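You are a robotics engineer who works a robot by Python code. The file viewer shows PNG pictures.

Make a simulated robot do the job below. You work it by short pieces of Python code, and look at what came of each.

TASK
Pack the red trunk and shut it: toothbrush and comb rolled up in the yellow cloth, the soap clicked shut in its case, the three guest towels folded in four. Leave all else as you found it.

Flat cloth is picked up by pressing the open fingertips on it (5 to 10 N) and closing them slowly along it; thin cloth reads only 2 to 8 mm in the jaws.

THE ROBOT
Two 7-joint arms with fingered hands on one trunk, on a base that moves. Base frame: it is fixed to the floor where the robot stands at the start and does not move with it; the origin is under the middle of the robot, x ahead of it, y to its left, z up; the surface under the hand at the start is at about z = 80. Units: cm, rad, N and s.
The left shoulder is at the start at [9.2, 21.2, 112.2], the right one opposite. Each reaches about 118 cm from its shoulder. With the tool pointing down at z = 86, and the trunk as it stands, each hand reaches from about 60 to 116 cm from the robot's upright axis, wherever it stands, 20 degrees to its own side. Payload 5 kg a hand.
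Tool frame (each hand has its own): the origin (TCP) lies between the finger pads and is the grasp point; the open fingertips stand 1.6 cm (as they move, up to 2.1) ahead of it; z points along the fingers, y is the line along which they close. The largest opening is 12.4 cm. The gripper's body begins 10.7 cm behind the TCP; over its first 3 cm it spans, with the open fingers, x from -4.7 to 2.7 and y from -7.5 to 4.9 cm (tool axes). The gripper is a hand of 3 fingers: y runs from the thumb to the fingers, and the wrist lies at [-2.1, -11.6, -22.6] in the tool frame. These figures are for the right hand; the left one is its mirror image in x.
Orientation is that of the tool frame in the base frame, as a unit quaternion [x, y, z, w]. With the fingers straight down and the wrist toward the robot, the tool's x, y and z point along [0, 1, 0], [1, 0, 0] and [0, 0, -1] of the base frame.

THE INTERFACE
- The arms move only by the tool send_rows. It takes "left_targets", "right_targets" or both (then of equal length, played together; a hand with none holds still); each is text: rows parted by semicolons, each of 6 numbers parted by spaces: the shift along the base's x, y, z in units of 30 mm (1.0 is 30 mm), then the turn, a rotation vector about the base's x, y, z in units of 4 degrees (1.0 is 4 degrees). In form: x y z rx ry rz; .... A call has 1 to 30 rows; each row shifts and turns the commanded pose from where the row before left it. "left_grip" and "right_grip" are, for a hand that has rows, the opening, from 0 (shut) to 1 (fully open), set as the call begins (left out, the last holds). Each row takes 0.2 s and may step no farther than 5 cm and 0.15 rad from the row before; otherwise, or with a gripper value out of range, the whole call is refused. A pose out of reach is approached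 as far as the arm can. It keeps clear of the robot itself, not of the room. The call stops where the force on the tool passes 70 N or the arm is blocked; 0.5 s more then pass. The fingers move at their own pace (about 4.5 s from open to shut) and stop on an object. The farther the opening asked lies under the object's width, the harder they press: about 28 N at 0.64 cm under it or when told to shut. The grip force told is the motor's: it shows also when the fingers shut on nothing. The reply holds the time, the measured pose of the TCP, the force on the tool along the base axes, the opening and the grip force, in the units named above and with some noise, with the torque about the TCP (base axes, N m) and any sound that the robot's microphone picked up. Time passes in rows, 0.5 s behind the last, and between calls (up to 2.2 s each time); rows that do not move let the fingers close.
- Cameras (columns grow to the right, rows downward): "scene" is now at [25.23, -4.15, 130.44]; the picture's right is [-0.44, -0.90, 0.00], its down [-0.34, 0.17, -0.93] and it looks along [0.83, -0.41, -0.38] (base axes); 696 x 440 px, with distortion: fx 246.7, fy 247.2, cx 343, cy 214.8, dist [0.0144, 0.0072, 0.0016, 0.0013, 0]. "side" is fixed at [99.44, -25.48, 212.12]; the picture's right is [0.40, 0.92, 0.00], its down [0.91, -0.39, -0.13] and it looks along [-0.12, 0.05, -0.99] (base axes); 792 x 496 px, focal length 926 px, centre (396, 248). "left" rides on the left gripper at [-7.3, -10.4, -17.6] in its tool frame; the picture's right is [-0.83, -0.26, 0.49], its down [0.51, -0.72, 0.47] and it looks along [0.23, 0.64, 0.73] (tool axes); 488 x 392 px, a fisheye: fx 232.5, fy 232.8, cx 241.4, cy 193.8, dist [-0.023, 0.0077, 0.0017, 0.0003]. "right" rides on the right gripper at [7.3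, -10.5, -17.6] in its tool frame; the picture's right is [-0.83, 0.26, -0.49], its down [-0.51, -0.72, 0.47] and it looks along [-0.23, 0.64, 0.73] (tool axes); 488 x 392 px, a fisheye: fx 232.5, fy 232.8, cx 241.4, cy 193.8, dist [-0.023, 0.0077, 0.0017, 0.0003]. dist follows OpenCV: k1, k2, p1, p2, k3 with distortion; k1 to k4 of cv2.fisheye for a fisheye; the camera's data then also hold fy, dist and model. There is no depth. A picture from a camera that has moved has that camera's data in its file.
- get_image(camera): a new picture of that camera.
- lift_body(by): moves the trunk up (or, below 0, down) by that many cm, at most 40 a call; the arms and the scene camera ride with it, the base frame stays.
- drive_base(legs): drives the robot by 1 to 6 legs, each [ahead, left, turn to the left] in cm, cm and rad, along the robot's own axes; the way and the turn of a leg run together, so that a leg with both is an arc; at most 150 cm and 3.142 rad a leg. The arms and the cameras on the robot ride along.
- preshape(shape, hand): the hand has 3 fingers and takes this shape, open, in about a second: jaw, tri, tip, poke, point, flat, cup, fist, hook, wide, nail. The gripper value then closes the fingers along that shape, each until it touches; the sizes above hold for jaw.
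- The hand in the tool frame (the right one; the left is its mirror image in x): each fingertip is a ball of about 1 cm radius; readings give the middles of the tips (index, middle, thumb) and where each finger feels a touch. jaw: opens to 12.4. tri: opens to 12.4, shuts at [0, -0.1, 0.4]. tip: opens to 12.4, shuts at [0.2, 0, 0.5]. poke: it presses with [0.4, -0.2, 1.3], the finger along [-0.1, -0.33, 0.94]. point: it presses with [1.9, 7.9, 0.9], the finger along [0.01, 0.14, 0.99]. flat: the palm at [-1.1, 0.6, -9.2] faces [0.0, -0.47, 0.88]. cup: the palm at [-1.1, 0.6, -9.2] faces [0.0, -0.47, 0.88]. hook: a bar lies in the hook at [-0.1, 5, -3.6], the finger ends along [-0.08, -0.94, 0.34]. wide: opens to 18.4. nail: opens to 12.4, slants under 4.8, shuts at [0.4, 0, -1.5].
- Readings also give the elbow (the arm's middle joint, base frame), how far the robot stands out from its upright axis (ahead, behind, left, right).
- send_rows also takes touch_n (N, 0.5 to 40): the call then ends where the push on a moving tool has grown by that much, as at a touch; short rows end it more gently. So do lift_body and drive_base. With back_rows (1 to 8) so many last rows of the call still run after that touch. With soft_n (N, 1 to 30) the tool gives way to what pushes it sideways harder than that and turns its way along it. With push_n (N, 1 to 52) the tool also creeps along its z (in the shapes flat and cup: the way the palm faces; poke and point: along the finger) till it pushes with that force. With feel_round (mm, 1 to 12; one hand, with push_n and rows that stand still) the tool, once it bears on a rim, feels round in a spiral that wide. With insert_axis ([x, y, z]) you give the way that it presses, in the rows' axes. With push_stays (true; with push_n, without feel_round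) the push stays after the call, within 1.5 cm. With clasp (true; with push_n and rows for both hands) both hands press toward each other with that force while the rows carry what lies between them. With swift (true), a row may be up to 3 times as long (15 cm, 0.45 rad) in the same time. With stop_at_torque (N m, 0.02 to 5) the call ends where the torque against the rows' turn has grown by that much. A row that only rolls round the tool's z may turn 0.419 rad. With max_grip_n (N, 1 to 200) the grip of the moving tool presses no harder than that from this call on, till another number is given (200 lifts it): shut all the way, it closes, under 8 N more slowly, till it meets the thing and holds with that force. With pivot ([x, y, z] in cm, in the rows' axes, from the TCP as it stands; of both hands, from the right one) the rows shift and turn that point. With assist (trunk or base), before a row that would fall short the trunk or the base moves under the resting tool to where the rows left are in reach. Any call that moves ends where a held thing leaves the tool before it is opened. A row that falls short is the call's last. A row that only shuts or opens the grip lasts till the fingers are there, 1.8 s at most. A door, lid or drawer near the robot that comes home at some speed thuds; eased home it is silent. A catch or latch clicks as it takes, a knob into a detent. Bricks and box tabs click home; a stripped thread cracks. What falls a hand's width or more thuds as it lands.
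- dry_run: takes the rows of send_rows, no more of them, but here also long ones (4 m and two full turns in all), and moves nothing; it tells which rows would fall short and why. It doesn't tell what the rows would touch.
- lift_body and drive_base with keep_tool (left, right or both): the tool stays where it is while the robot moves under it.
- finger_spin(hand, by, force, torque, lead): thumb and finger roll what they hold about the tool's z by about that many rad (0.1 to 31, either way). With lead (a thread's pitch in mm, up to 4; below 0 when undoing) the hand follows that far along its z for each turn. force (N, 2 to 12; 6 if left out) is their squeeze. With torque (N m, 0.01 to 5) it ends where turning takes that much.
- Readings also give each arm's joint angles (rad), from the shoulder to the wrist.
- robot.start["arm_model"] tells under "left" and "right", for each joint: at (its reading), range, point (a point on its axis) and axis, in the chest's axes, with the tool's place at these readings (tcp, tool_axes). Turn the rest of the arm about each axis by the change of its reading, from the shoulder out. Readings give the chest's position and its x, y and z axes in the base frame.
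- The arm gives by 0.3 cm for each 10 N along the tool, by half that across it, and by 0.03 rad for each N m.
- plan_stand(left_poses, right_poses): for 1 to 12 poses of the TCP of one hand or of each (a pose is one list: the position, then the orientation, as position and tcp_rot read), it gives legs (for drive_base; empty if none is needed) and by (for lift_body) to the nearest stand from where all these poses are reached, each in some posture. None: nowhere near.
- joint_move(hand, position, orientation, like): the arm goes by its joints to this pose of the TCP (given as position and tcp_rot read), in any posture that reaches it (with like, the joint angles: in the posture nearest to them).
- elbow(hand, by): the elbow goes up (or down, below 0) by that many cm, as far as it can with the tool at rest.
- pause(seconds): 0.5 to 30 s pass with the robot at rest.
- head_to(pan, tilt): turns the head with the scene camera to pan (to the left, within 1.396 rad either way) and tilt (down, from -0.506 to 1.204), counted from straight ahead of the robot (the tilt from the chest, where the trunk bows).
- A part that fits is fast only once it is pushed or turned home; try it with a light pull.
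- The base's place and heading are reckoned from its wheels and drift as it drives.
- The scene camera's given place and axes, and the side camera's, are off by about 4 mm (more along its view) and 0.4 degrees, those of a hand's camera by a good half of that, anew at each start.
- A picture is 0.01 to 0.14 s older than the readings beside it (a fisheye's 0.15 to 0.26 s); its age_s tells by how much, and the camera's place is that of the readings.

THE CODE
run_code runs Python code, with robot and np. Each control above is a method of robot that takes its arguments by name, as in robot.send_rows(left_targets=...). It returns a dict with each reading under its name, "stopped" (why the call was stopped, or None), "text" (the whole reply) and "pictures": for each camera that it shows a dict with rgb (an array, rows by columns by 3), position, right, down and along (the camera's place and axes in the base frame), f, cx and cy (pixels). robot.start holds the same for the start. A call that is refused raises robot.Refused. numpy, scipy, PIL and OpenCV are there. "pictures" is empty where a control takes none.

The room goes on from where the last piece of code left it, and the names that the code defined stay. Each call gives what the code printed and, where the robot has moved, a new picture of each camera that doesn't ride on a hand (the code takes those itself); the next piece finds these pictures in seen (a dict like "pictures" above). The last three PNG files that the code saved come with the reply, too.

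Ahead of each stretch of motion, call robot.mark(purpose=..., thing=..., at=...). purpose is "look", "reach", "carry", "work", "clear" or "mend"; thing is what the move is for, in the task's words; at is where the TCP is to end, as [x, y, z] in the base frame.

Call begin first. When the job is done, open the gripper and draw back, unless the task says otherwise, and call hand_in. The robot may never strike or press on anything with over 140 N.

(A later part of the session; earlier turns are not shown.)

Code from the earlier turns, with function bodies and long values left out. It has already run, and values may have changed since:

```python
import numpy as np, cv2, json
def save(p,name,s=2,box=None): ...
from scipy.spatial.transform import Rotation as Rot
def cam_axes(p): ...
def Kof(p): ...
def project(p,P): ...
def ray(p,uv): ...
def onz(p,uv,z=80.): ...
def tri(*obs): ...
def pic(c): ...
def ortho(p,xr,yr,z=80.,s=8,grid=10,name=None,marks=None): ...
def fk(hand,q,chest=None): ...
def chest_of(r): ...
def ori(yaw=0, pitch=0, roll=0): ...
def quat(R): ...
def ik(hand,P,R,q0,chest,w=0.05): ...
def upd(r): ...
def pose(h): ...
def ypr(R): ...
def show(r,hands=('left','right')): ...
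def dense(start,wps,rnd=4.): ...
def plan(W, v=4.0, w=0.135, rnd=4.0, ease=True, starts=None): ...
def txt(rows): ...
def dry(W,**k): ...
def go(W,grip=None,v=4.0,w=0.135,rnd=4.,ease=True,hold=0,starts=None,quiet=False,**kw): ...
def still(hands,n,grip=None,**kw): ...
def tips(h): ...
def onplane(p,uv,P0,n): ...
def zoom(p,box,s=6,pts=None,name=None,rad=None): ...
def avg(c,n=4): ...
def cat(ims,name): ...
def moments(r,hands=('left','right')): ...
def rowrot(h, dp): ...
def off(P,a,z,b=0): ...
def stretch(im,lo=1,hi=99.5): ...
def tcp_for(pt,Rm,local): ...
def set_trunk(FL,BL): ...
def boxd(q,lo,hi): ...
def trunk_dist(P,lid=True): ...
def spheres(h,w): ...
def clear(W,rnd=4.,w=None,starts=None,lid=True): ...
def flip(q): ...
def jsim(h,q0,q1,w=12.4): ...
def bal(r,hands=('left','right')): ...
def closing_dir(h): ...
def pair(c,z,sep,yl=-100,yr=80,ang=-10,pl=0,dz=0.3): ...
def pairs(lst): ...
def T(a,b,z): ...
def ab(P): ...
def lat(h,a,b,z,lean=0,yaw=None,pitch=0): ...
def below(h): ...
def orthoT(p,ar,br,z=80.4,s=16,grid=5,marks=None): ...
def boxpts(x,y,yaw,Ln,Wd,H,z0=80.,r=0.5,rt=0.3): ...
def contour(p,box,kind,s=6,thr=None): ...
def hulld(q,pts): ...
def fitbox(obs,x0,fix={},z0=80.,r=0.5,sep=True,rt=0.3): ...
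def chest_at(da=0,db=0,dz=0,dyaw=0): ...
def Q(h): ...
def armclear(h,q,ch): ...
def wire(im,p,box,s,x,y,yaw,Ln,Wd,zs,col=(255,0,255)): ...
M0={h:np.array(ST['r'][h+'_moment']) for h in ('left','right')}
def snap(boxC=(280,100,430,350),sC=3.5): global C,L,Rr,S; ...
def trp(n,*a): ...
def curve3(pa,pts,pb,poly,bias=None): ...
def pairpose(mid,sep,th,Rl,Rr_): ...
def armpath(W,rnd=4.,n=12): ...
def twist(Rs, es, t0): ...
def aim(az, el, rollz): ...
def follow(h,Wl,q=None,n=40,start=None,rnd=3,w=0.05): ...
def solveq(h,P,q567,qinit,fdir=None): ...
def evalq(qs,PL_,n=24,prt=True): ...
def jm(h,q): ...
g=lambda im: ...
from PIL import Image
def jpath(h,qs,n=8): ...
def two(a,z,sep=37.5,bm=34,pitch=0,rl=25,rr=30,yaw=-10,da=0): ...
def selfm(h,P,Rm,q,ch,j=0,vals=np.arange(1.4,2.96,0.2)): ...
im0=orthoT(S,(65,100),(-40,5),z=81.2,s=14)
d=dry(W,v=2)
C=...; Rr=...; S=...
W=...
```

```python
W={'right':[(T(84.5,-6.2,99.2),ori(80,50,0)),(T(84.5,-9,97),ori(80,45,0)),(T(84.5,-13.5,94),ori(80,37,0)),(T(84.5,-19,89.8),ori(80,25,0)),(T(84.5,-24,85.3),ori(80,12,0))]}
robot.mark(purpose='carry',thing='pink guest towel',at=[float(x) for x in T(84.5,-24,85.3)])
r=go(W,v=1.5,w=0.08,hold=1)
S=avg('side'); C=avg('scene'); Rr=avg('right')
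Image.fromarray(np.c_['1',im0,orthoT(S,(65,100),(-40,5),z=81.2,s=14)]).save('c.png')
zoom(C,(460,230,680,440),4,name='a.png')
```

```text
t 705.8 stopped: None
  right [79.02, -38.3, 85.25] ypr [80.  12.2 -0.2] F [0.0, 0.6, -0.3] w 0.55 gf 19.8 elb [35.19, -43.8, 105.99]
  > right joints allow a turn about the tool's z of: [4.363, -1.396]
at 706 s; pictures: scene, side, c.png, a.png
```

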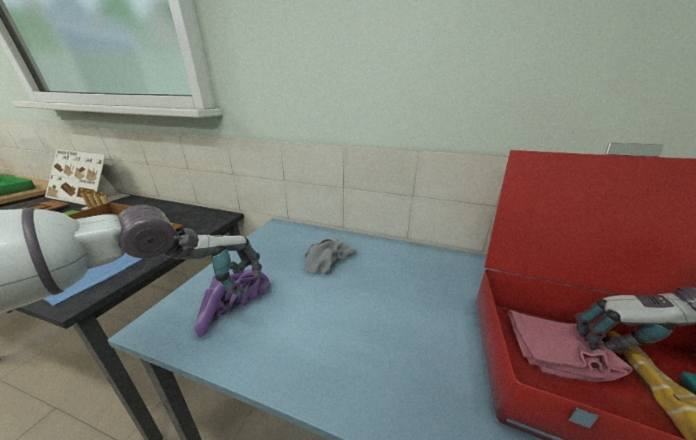

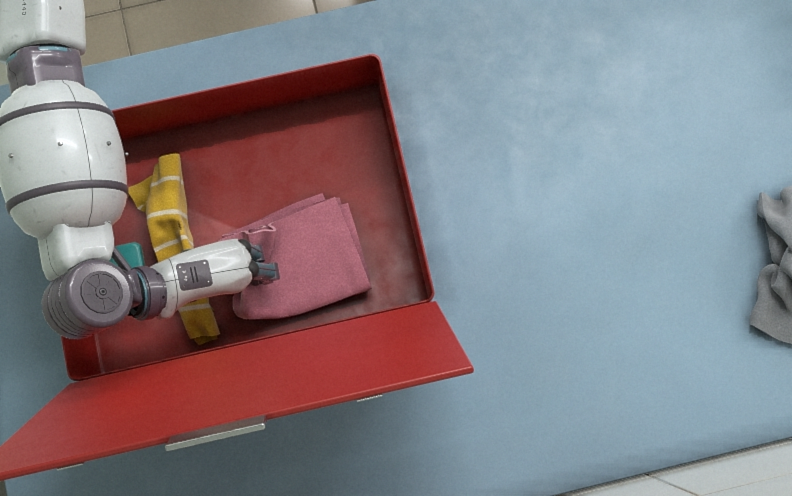

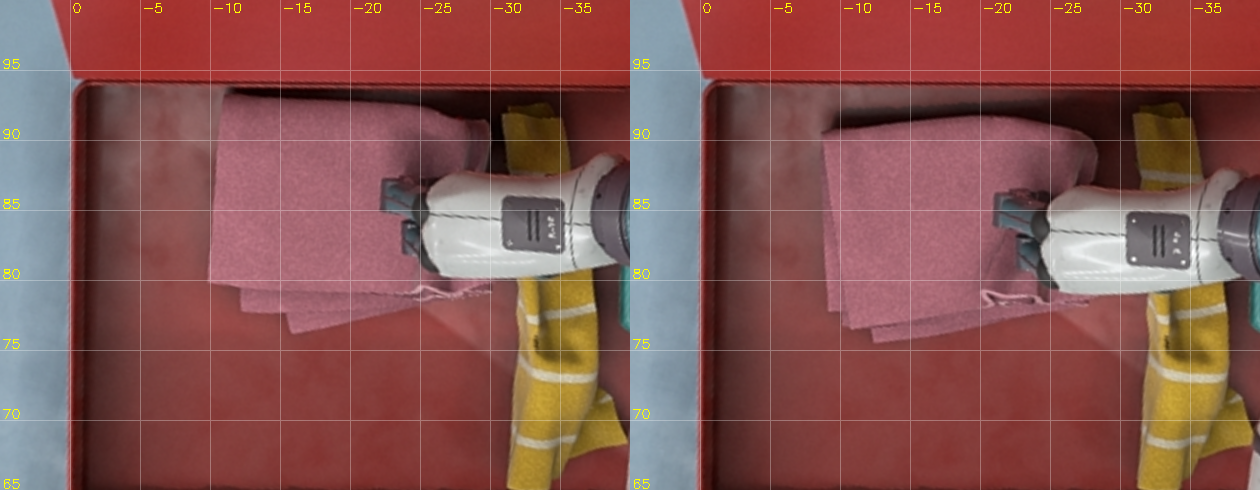

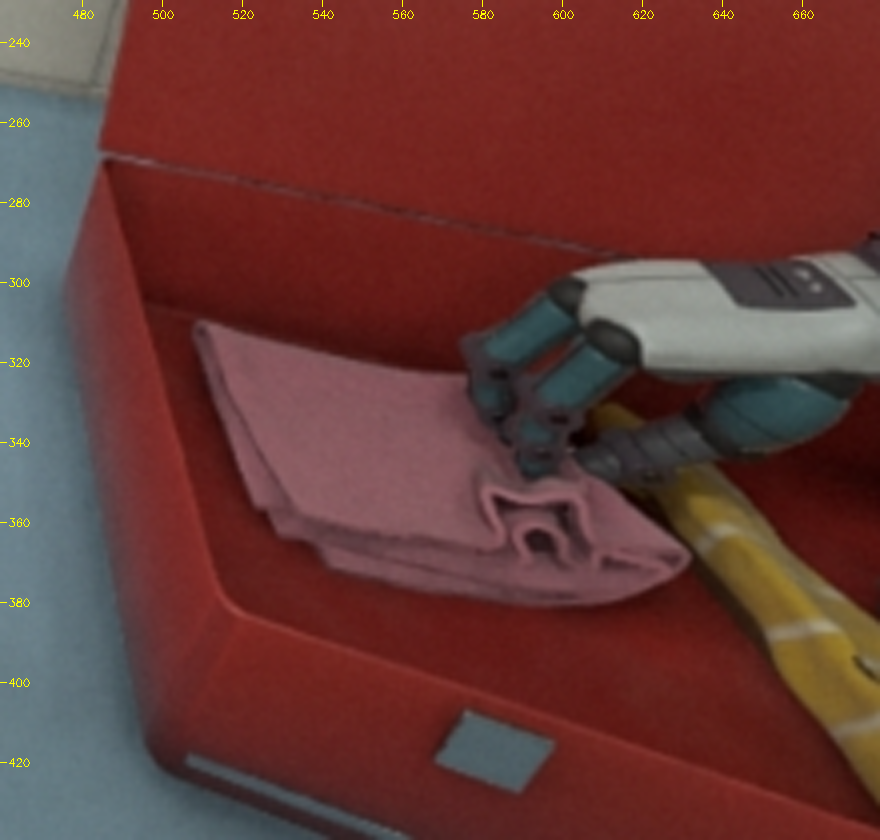

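```python
p,Rm=pose('right')
robot.mark(purpose='clear',thing='pink guest towel',at=[float(x) for x in T(78,-8,106)])
r=still(('right',),4,grip={'right':4.5})
W={'right':[(p+T(0,-0.5,6),Rm),(T(82,-18,102),ori(75,6,0)),(T(76,0,108),ori(65,0,0))]}
print(armpath(W),clear(W))
r=go(W,v=3)
S=avg('side'); C=avg('scene'); Rr=avg('right')
Image.fromarray(np.c_['1',im0,orthoT(S,(65,100),(-40,5),z=81.2,s=14)]).save('c.png')
zoom(C,(460,230,680,440),4,name='a.png')
```

```text
t 707.4 stopped: None
  right [79.02, -38.31, 85.26] ypr [80.  12.1 -0.2] F [-0.1, 0.4, -0.4] w 4.55 gf 0.1 elb [35.2, -43.87, 106.1]
  > left_mean force: [-0.82, -0.22, 0.12]
  > right_mean force: [-0.14, 0.47, -0.42]
  > right joints allow a turn about the tool's z of: [4.363, -1.396]
{'right': (3.3, np.float64(0.0), 0.0, [36.0, -45.0, 114.0], [1.8, 0.9, -1.0, 1.7, 1.7, -1.4, -0.5])} {'right': (4.5, 13, 0.0)}
t 710.9 stopped: None
  right [74.79, -13.15, 108.02] ypr [65.  -0.3  0.3] F [0.2, 0.2, -0.1] w 4.55 gf 0.0 elb [36.51, -45.31, 114.3]
  > right joints allow a turn about the tool's z of: [3.665, -2.443]
at 711 s; pictures: scene, side, c.png, a.png
```

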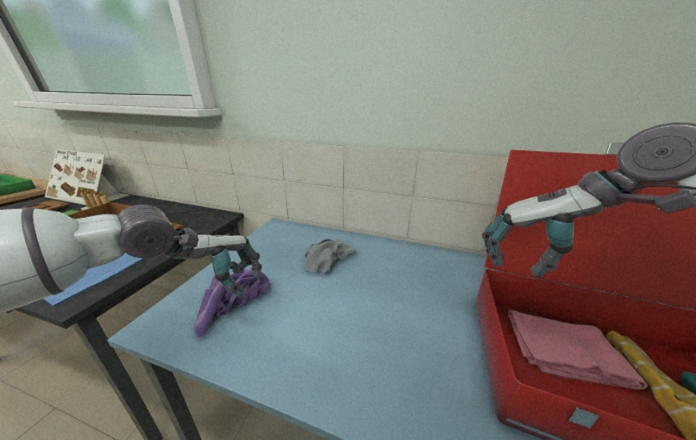

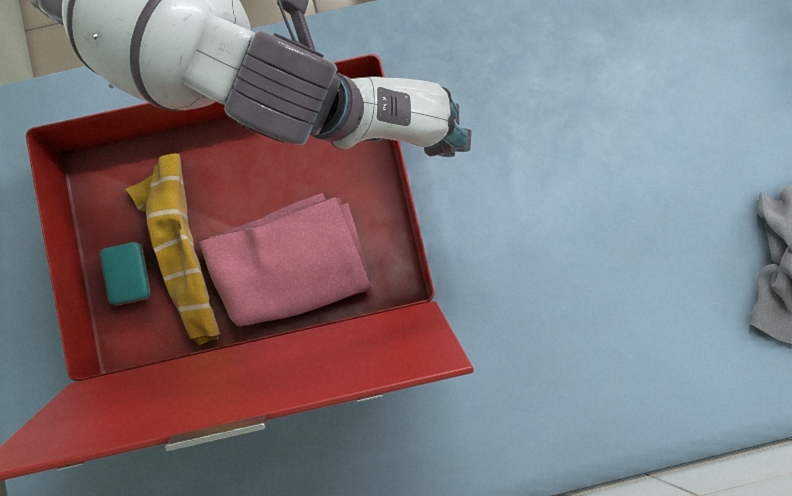

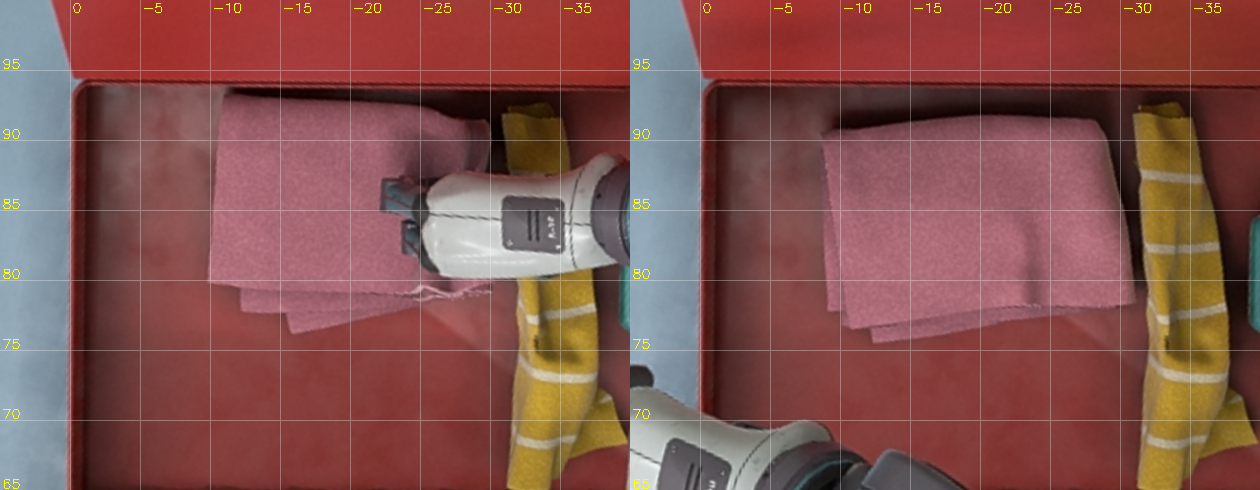

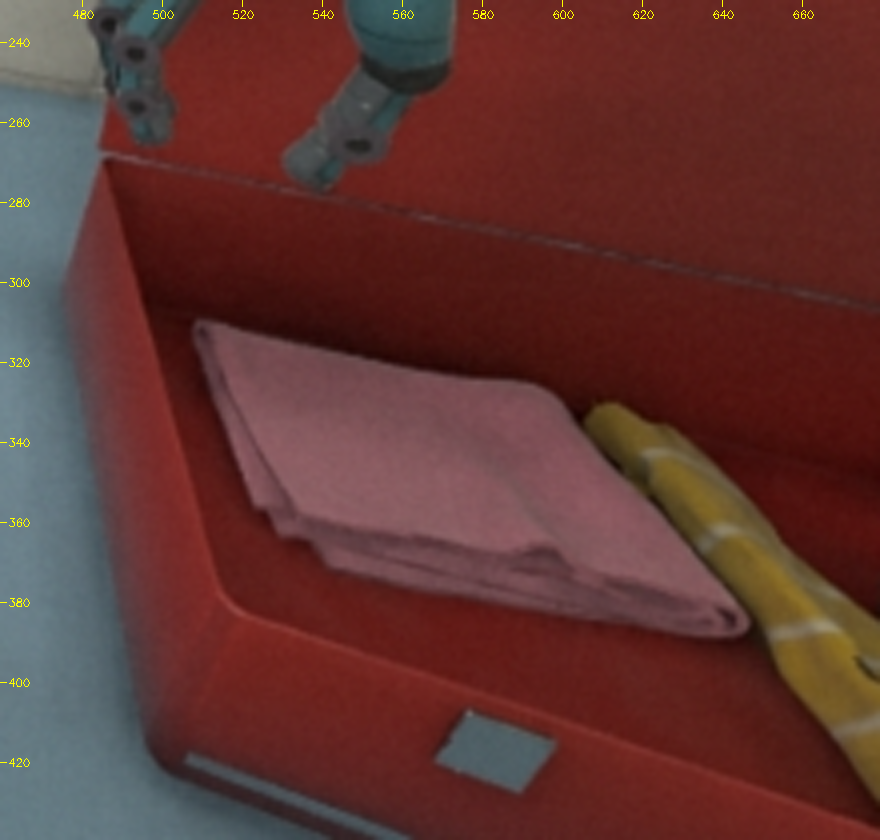

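```python
C=avg('scene',8); L=avg('left',8); Rr=avg('right',8); S=avg('side',8)
zoom(C,(185,230,365,345),7,name='a.png')
cat([cv2.resize(L['rgb'],None,fx=1.8,fy=1.8),cv2.resize(Rr['rgb'],None,fx=1.8,fy=1.8)],'b.png')
zoom(S,(700,160,792,370),5,name='c.png')
```

```text
at 711 s; pictures: a.png, b.png, c.png
```

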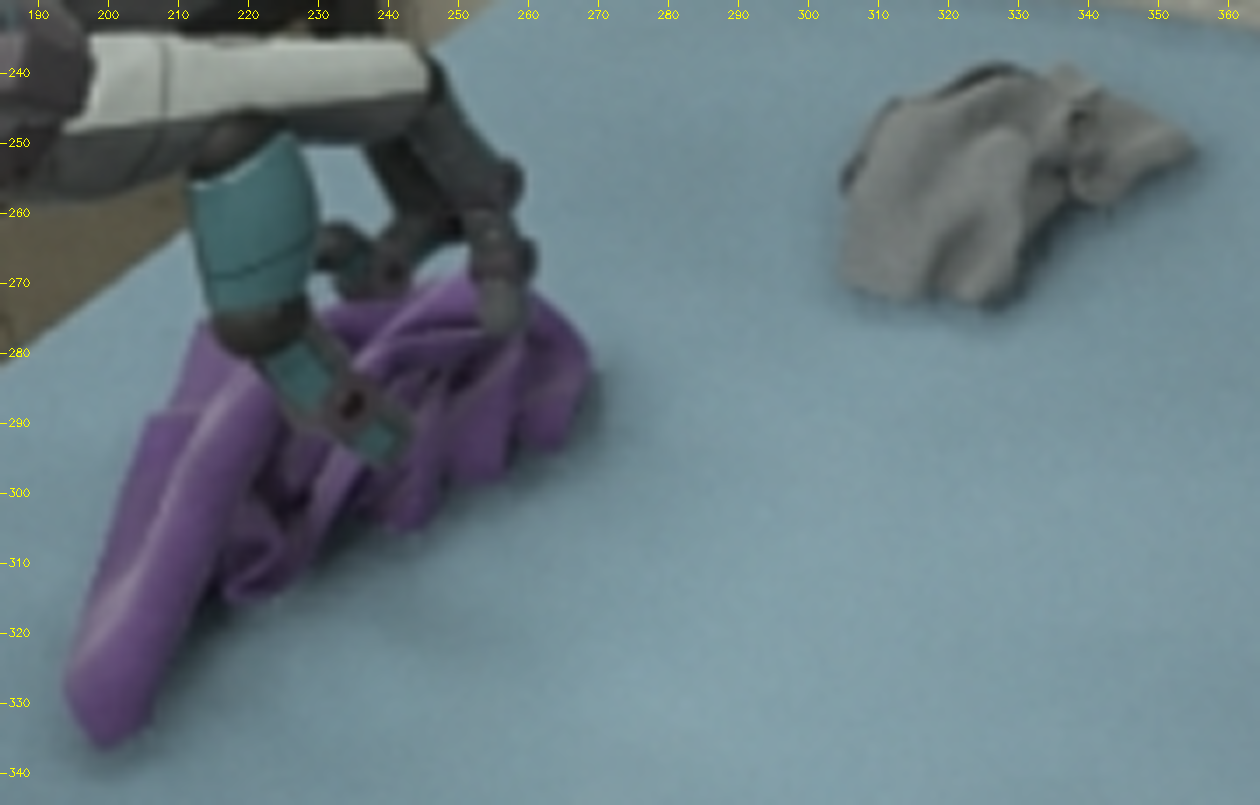

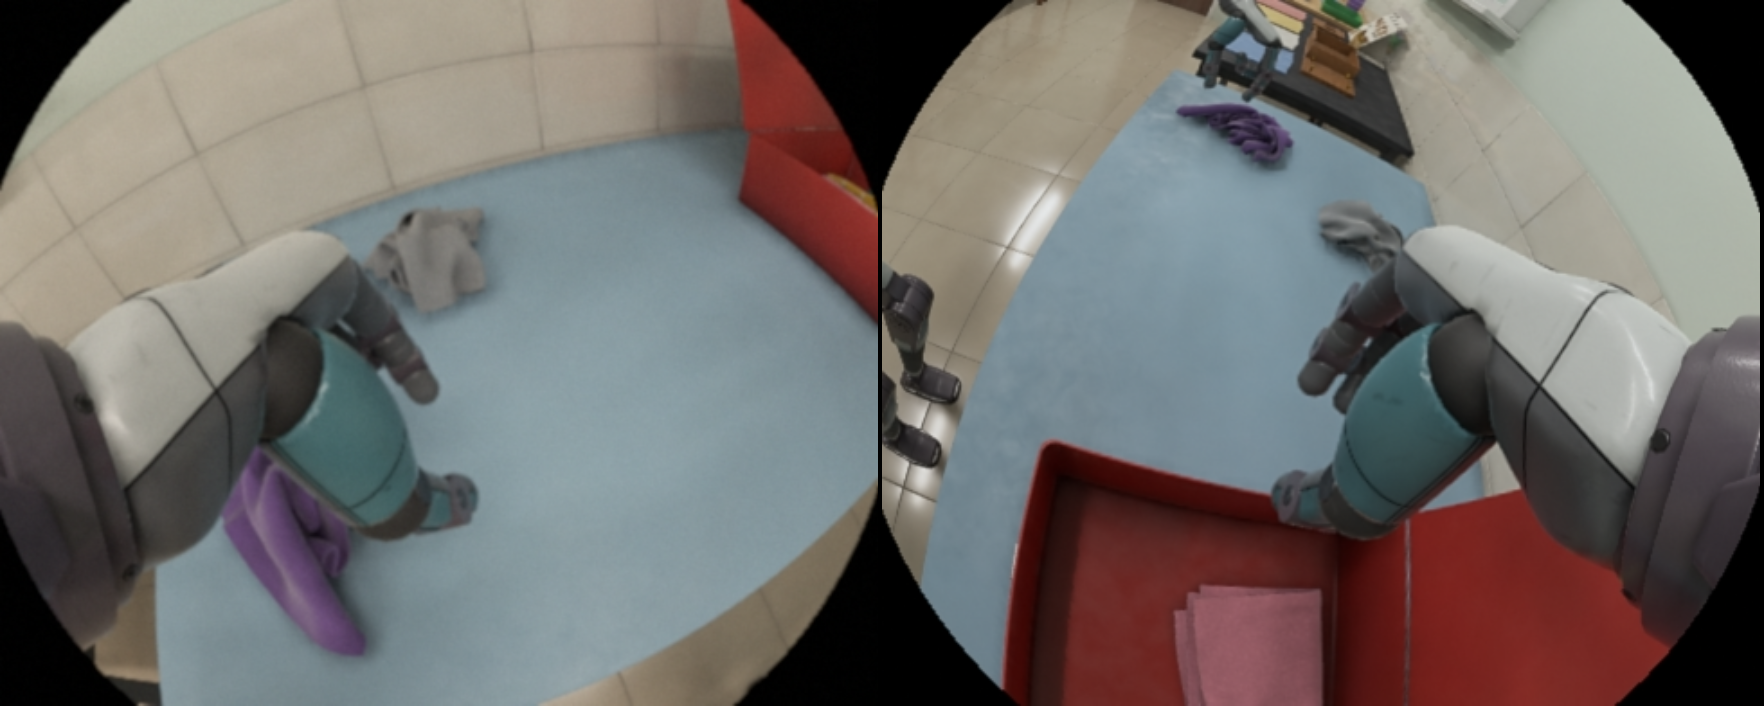

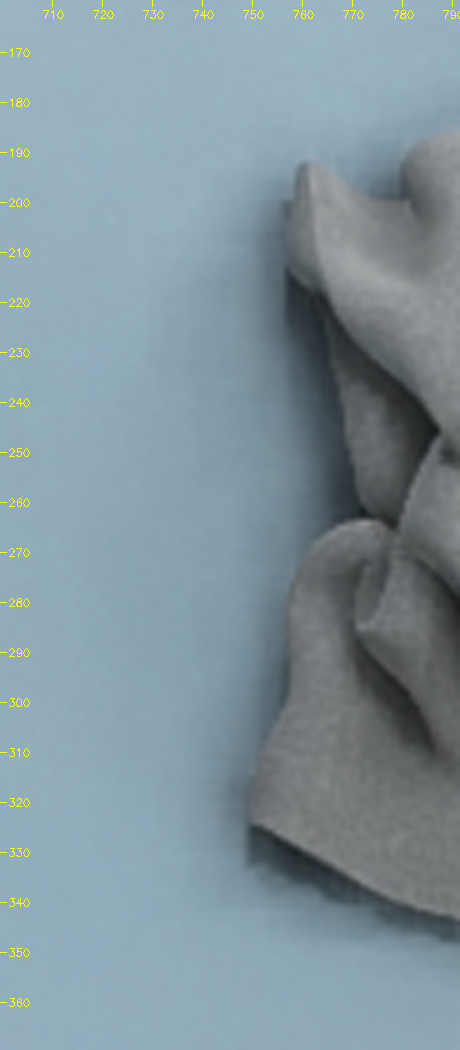

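```python
for uv in ((213,276),(206,289),(199,336)): print(uv,ab(onz(C,uv,80.6).ravel()))
W={'left':[(T(68,72,97),ori(5,0,-8)),(T(73,83,93),ori(20,0,0))]}
d=dry(W); print(armpath(W))
robot.mark(purpose='reach',thing='purple guest towel',at=[float(x) for x in T(75,84,82)])
r=go(W,grip={'left':6.5},v=3.5,hold=1)
L=avg('left',6); C=avg('scene',6)
cat([cv2.resize(L['rgb'],None,fx=2.2,fy=2.2)],'b.png')
Image.fromarray(orthoT(L,(52,95),(58,98),z=80.6,s=20)).save('c.png')
```

```text
(213, 276) [75.8 87. ]
(206, 289) [69.9 84.1]
(199, 336) [55.5 71.4]
9 rows: every row is in reach
left fingertips at the last pose, as now bent (base frame): [[89.4, 70.2, 92.5], [85.3, 70.1, 98.7], [83.1, 67.9, 92.7]]
{'left': (27.9, np.float64(2.0), 0.0, [32.0, 79.0, 113.0], [1.3, 1.3, -0.8, 1.6, 1.0, -1.2, 0.8])}
t 713.3 stopped: None
  left [86.29, 69.04, 93.02] ypr [20.   0.1 -0.2] F [-0.6, -0.1, 0.2] w 6.21 gf 0.2 elb [32.1, 79.41, 113.49]
  > left joints allow a turn about the tool's z of: [3.142, -2.618]
at 713 s; pictures: scene, side, b.png, c.png
```

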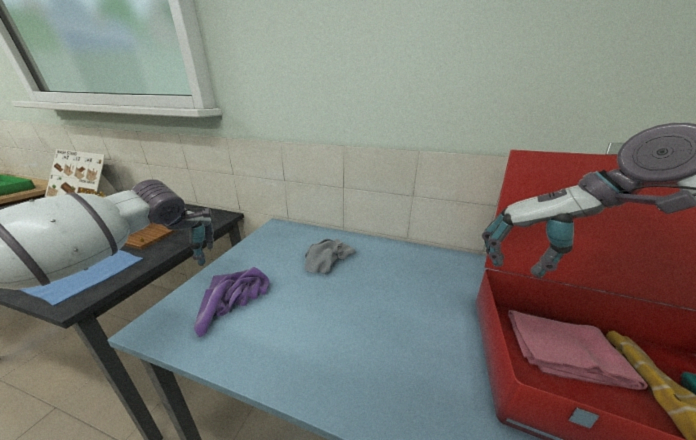

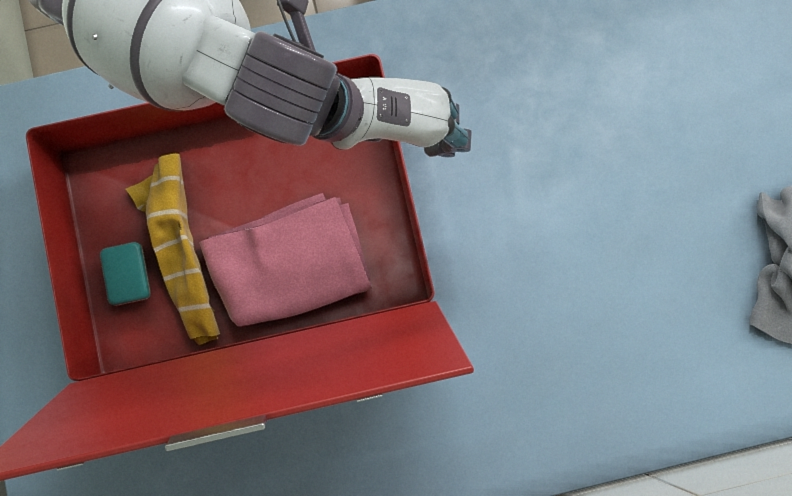

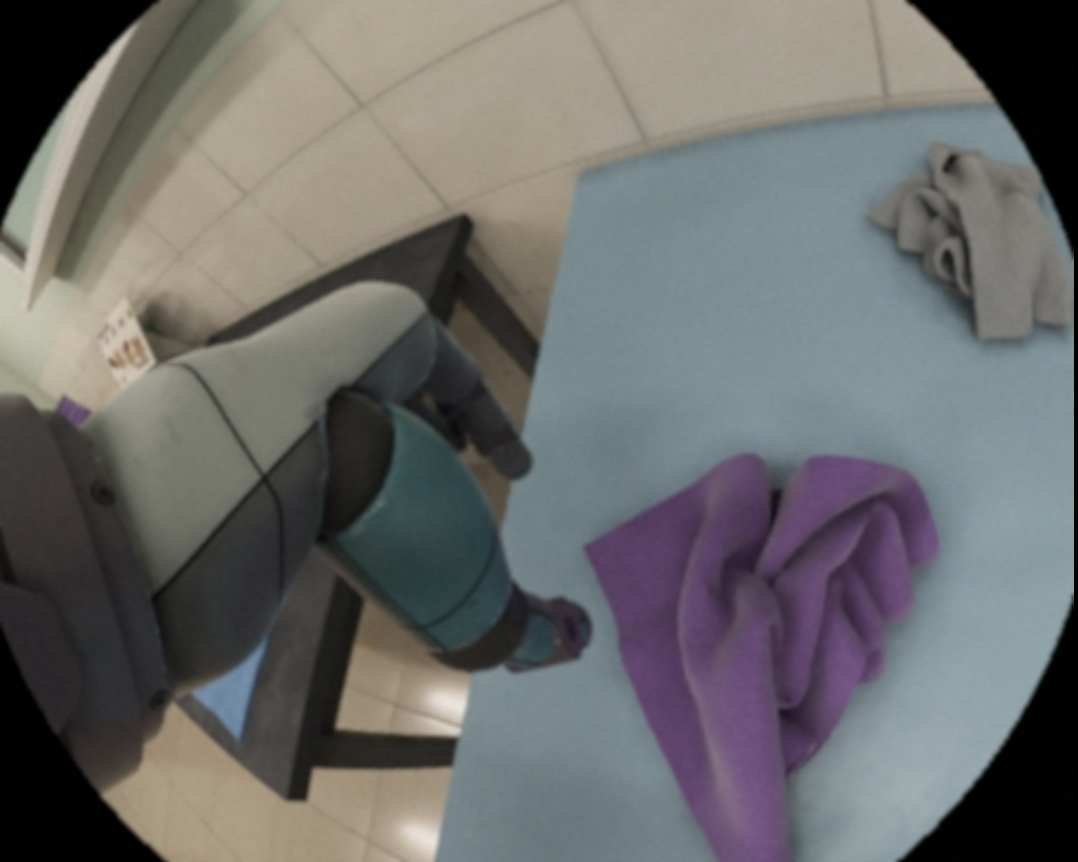

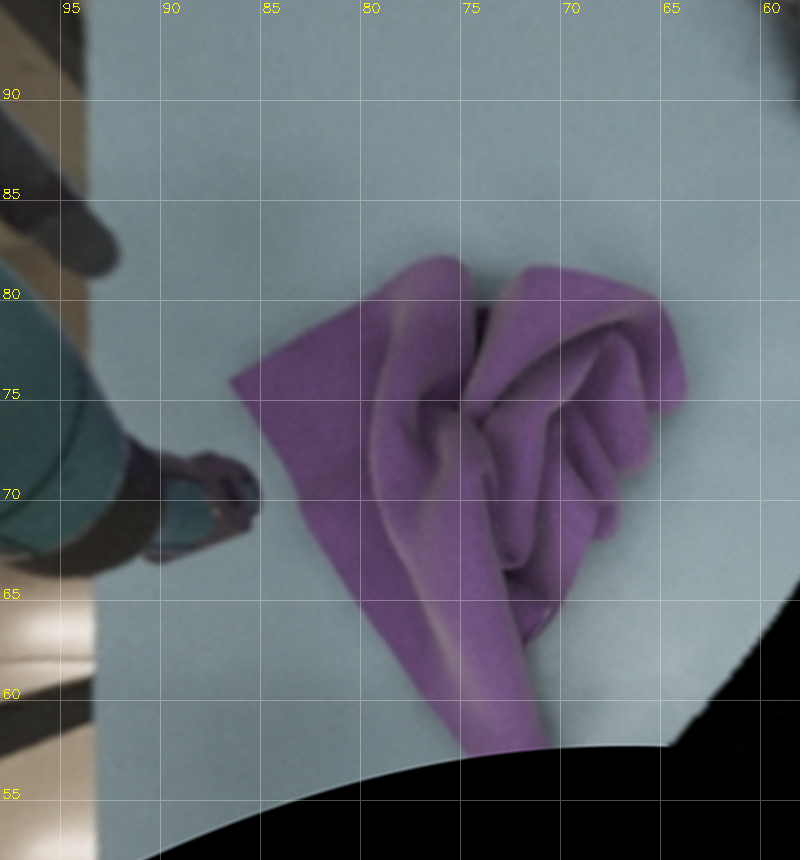

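```python
C=avg('scene',12); L=avg('left',10)
def gam(p,g=0.65):
    q=dict(p); q['rgb']=(255*(p['rgb']/255.)**g).astype(np.uint8); return q
zoom(gam(C),(185,260,280,345),11,name='a.png')
zoom(gam(L),(255,195,435,392),5,name='b.png')
zoom(gam(L),(380,55,488,170),8,name='c.png')
```

```text
at 713 s; pictures: a.png, b.png, c.png
```

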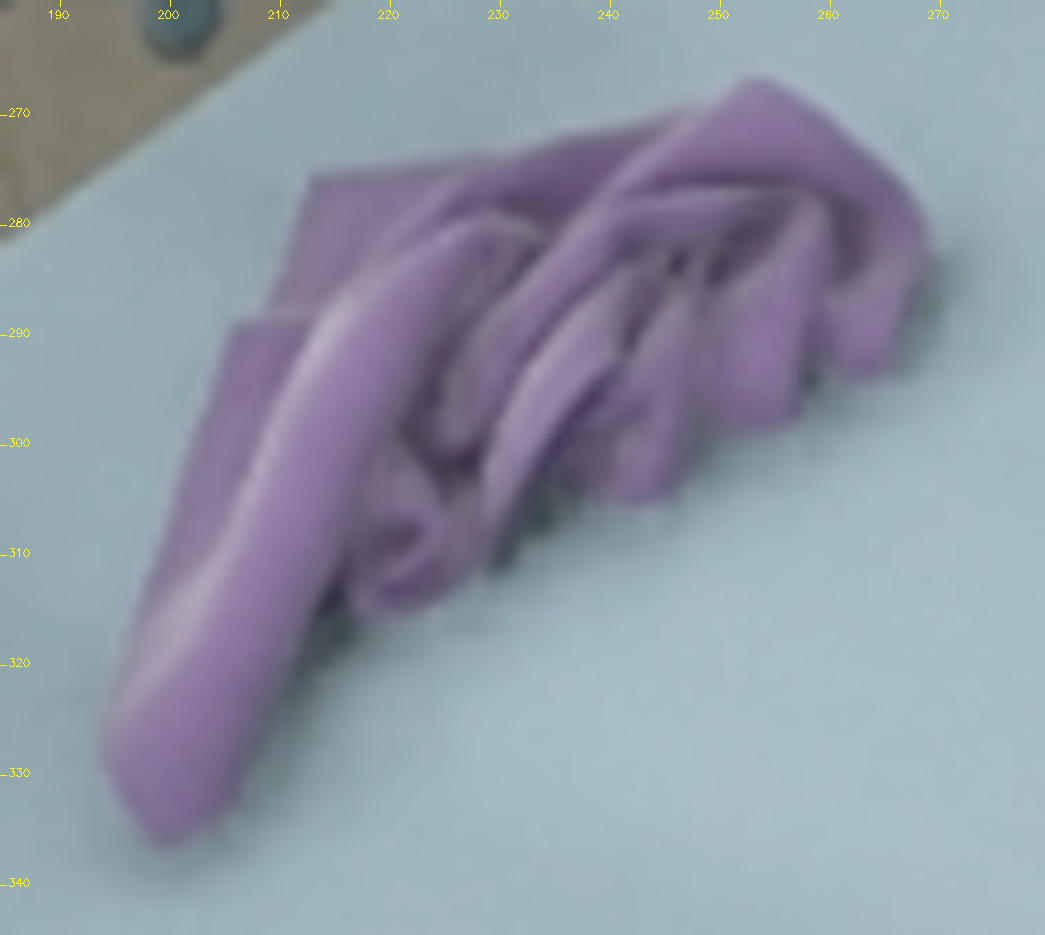

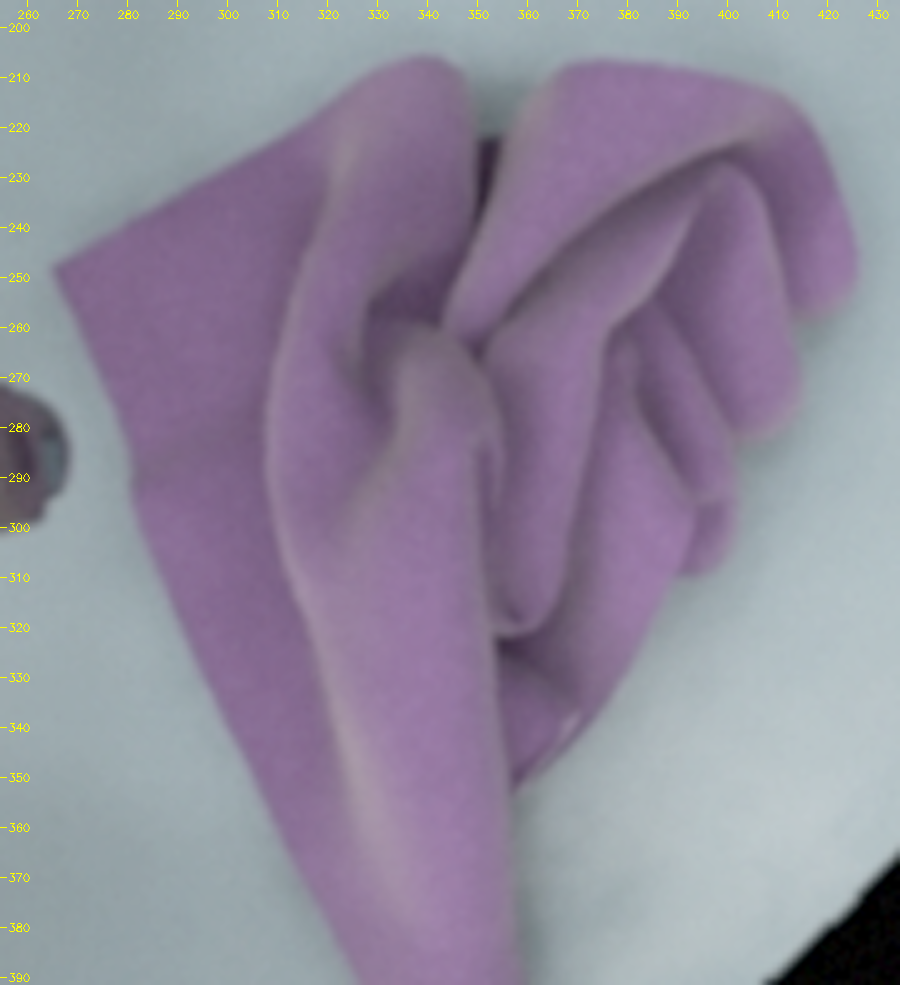

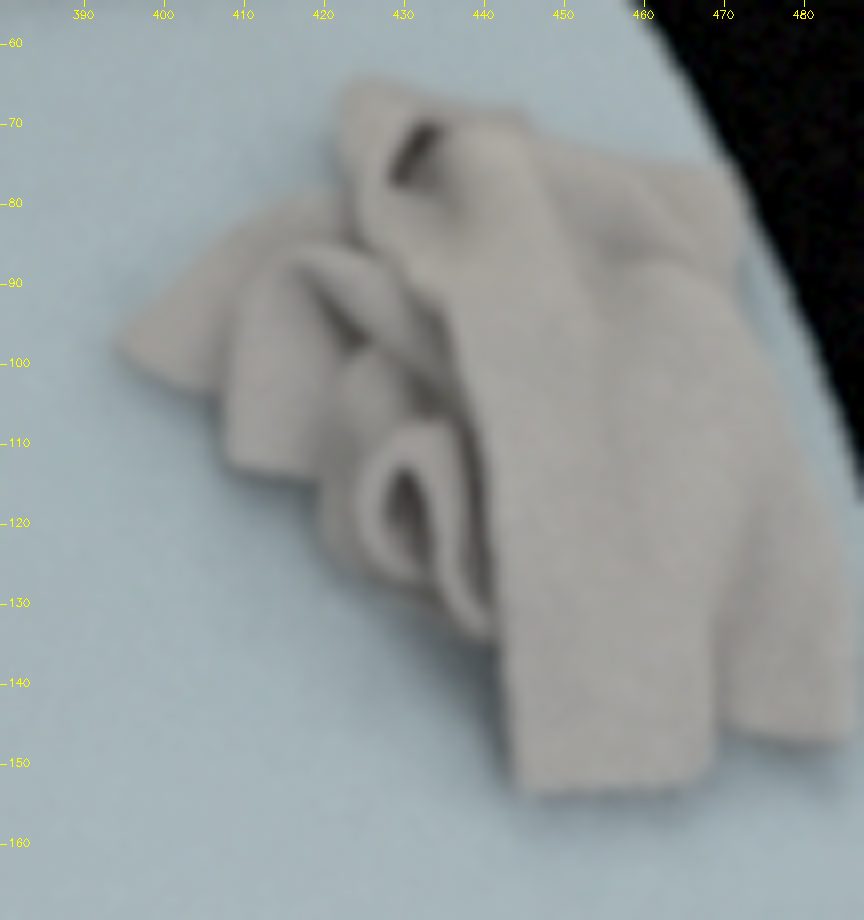

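```python
K=onz(L,(265,247.6),80.5).ravel(); print(ab(K))
Pg=T(72.55,82.85,82.4)
W={'left':[(Pg,ori(21,0.6,0))]}
r=go(W,grip={'left':5.7},v=1.6,hold=1,max_grip_n=7.8)
M0['left']=np.array(r['left_moment'])
r=still(('left',),8,push_n=10); bal(r,('left',)); print(r['left_fingertips'])
L=avg('left',4); zoom(gam(L),(150,170,400,392),4,name='b.png')
```

```text
[76.1 86.6]
t 715.5 stopped: None
  left [85.87, 68.99, 82.34] ypr [20.8  0.6  0.3] F [-0.6, 0.0, 0.3] w 5.71 gf 0.0 elb [31.9, 78.9, 110.59]
  > left joints allow a turn about the tool's z of: [3.142, -2.618]
t 717.2 stopped: None
  left [85.9, 68.95, 81.54] ypr [20.8  0.5  0.3] F [-0.3, 0.7, 10.8] w 5.71 gf 0.1 elb [32.08, 78.71, 110.11]
  > left_mean force: [-0.78, 0.32, 6.01]
  > right_mean force: [0.08, 0.36, -0.13]
  > left joints allow a turn about the tool's z of: [3.142, -2.618]
  load at tool y: {'left': np.float64(-4.7)}
[[-0.01, 3.76, 0.5], [1.31, -0.51, -5.75], [0.14, -3.91, 0.36]]
at 717 s; pictures: scene, side, b.png
```

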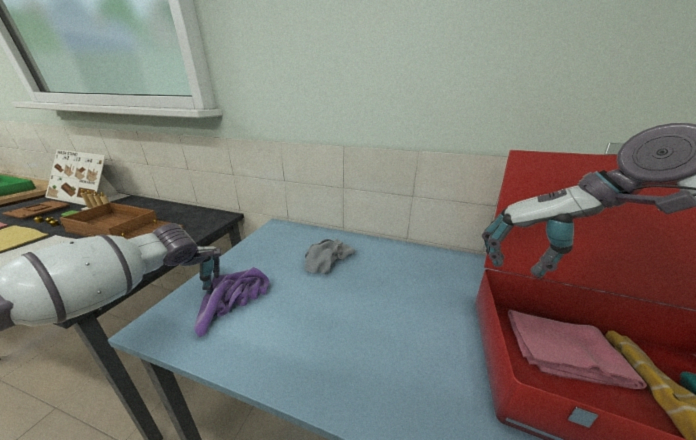

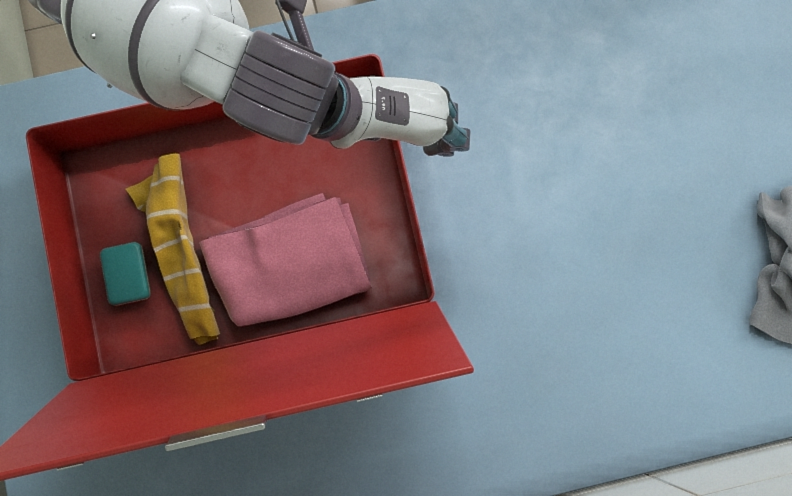

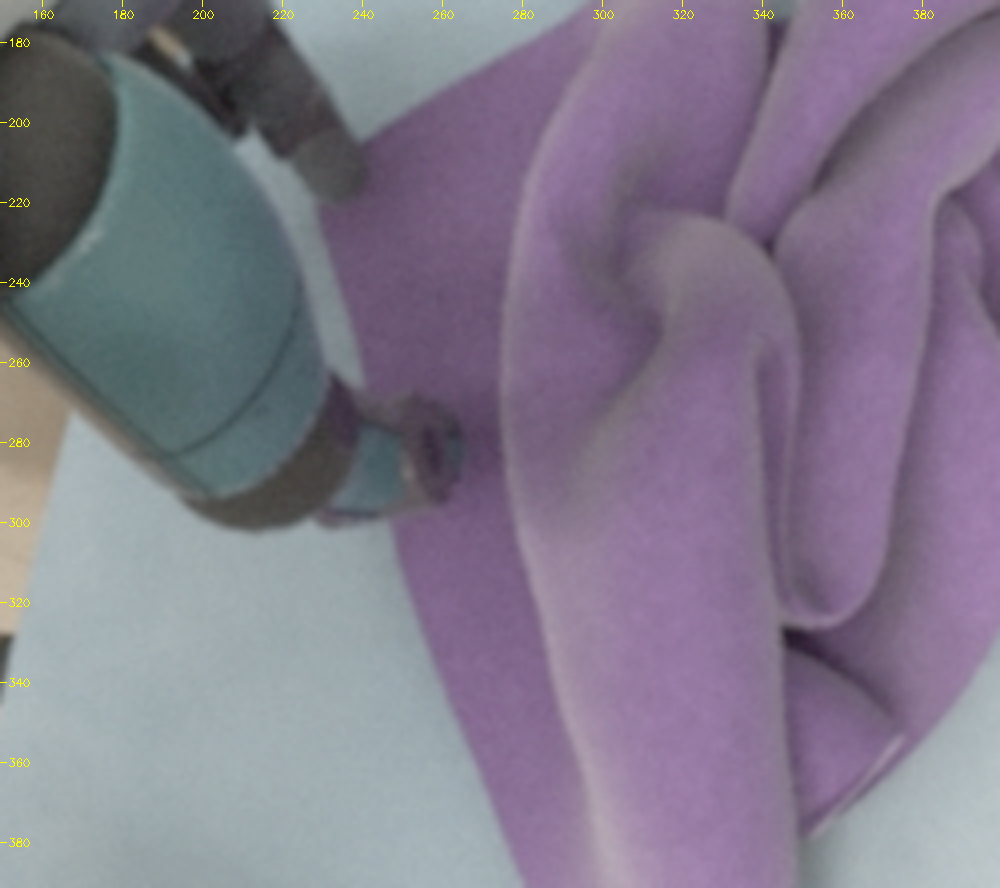

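```python
p,Rm=pose('left')
rv=np.degrees(Rot.from_matrix(ori(21,-0.8,0)@ori(21,0.6,0).T).as_rotvec())/4
rows=np.zeros((5,6)); rows[0,3:]=rv
r=show(robot.send_rows(left_targets=txt(rows),push_n=10),('left',)); o=bal(r,('left',))
if abs(o['left'])<1.8:
    robot.mark(purpose='work',thing='purple guest towel',at=[float(x) for x in p])
    r=still(('left',),18,grip={'left':0},push_n=10,max_grip_n=7.8)
L=avg('left',4); zoom(gam(L),(150,170,400,392),4,name='b.png')
C=avg('scene',6); zoom(gam(C),(170,240,290,345),8,name='a.png')
```

```text
t 718.4 stopped: None
  left [85.89, 69.0, 81.55] ypr [21.  -0.2 -0.1] F [-1.1, 1.6, 10.3] w 5.63 gf 0.1 elb [32.21, 78.69, 110.1]
  > left_mean force: [-0.41, 1.34, 10.1]
  > right_mean force: [0.04, 0.34, -0.18]
  > left joints allow a turn about the tool's z of: [2.618, -2.618]
  load at tool y: {'left': np.float64(1.9)}
at 718 s; pictures: scene, side, b.png, a.png
```

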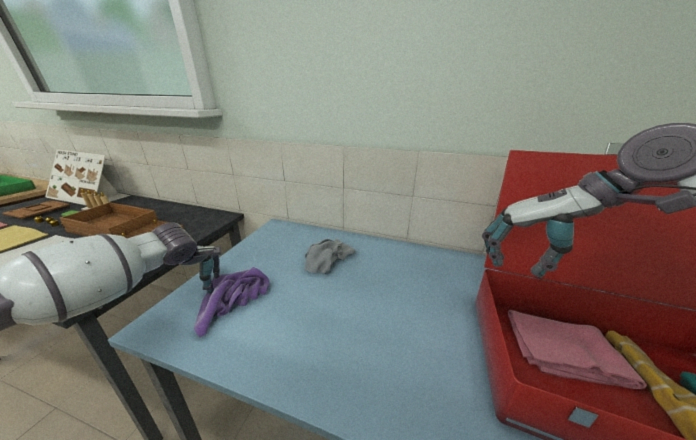

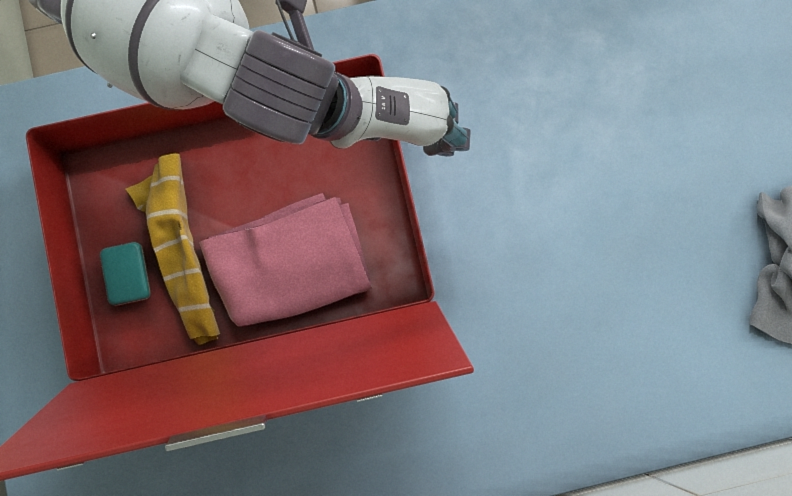

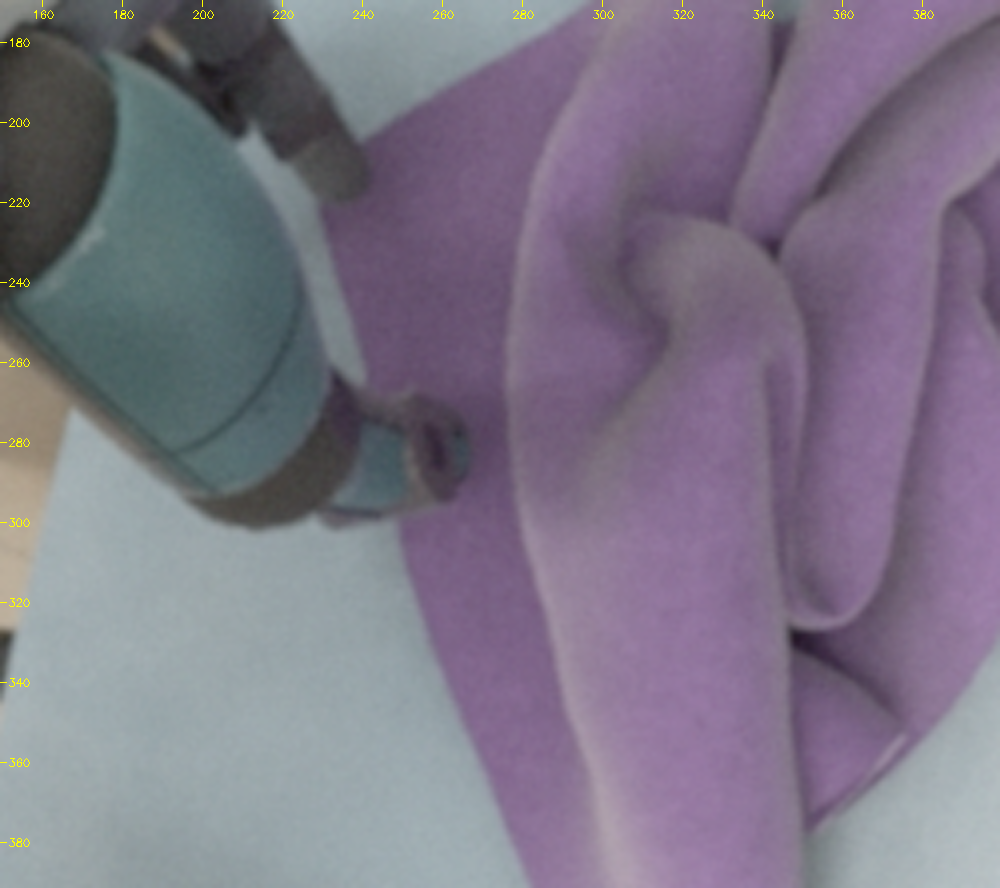

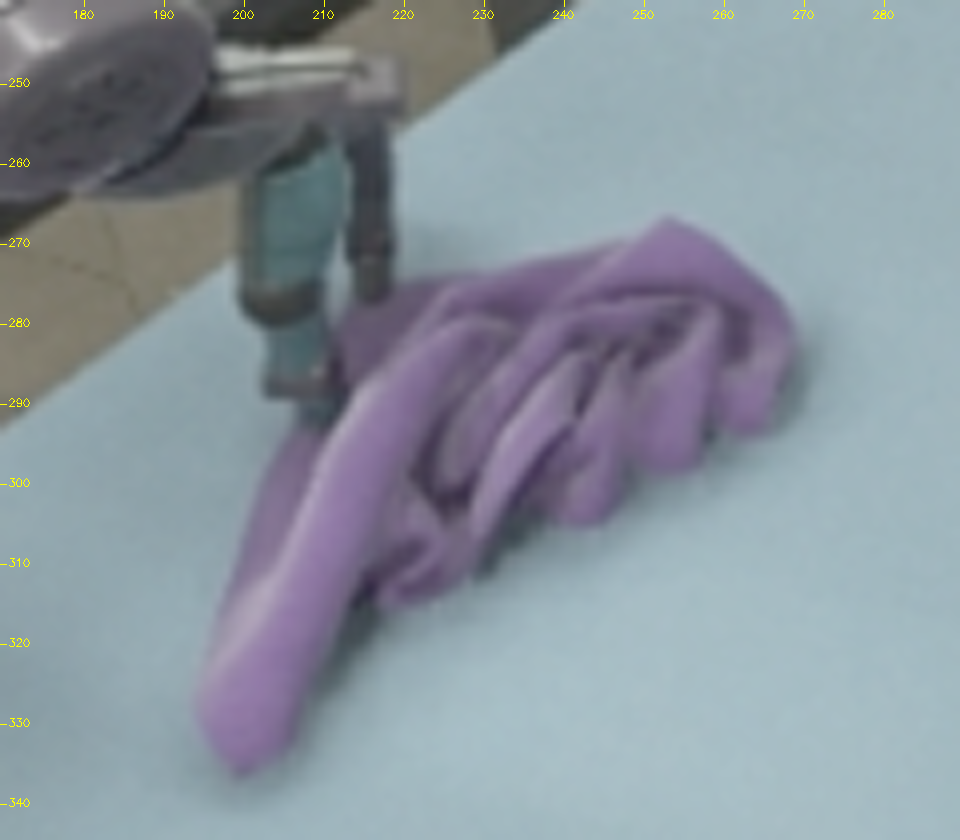

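```python
robot.mark(purpose='work',thing='purple guest towel',at=[float(x) for x in p])
rows=np.zeros((17,6)); rows[0,3:]=-rv*0.5/1.4
r=show(robot.send_rows(left_targets=txt(rows),left_grip=0.0,push_n=10,max_grip_n=7.8),('left',)); o=bal(r,('left',))
L=avg('left',4); zoom(gam(L),(150,170,400,392),4,name='b.png')
C=avg('scene',6); zoom(gam(C),(170,240,290,345),8,name='a.png')
```

```text
t 722.1 stopped: None
  left [85.85, 68.9, 81.55] ypr [21.1 -0.2 -0.1] F [-2.5, -1.6, 10.4] w 0.0 gf 7.4 elb [32.09, 78.7, 110.1]
  > left_mean force: [-0.82, -0.2, 10.12]
  > right_mean force: [0.14, 0.33, -0.27]
  > left joints allow a turn about the tool's z of: [3.142, -2.618]
  load at tool y: {'left': np.float64(-0.9)}
at 722 s; pictures: scene, side, b.png, a.png
```

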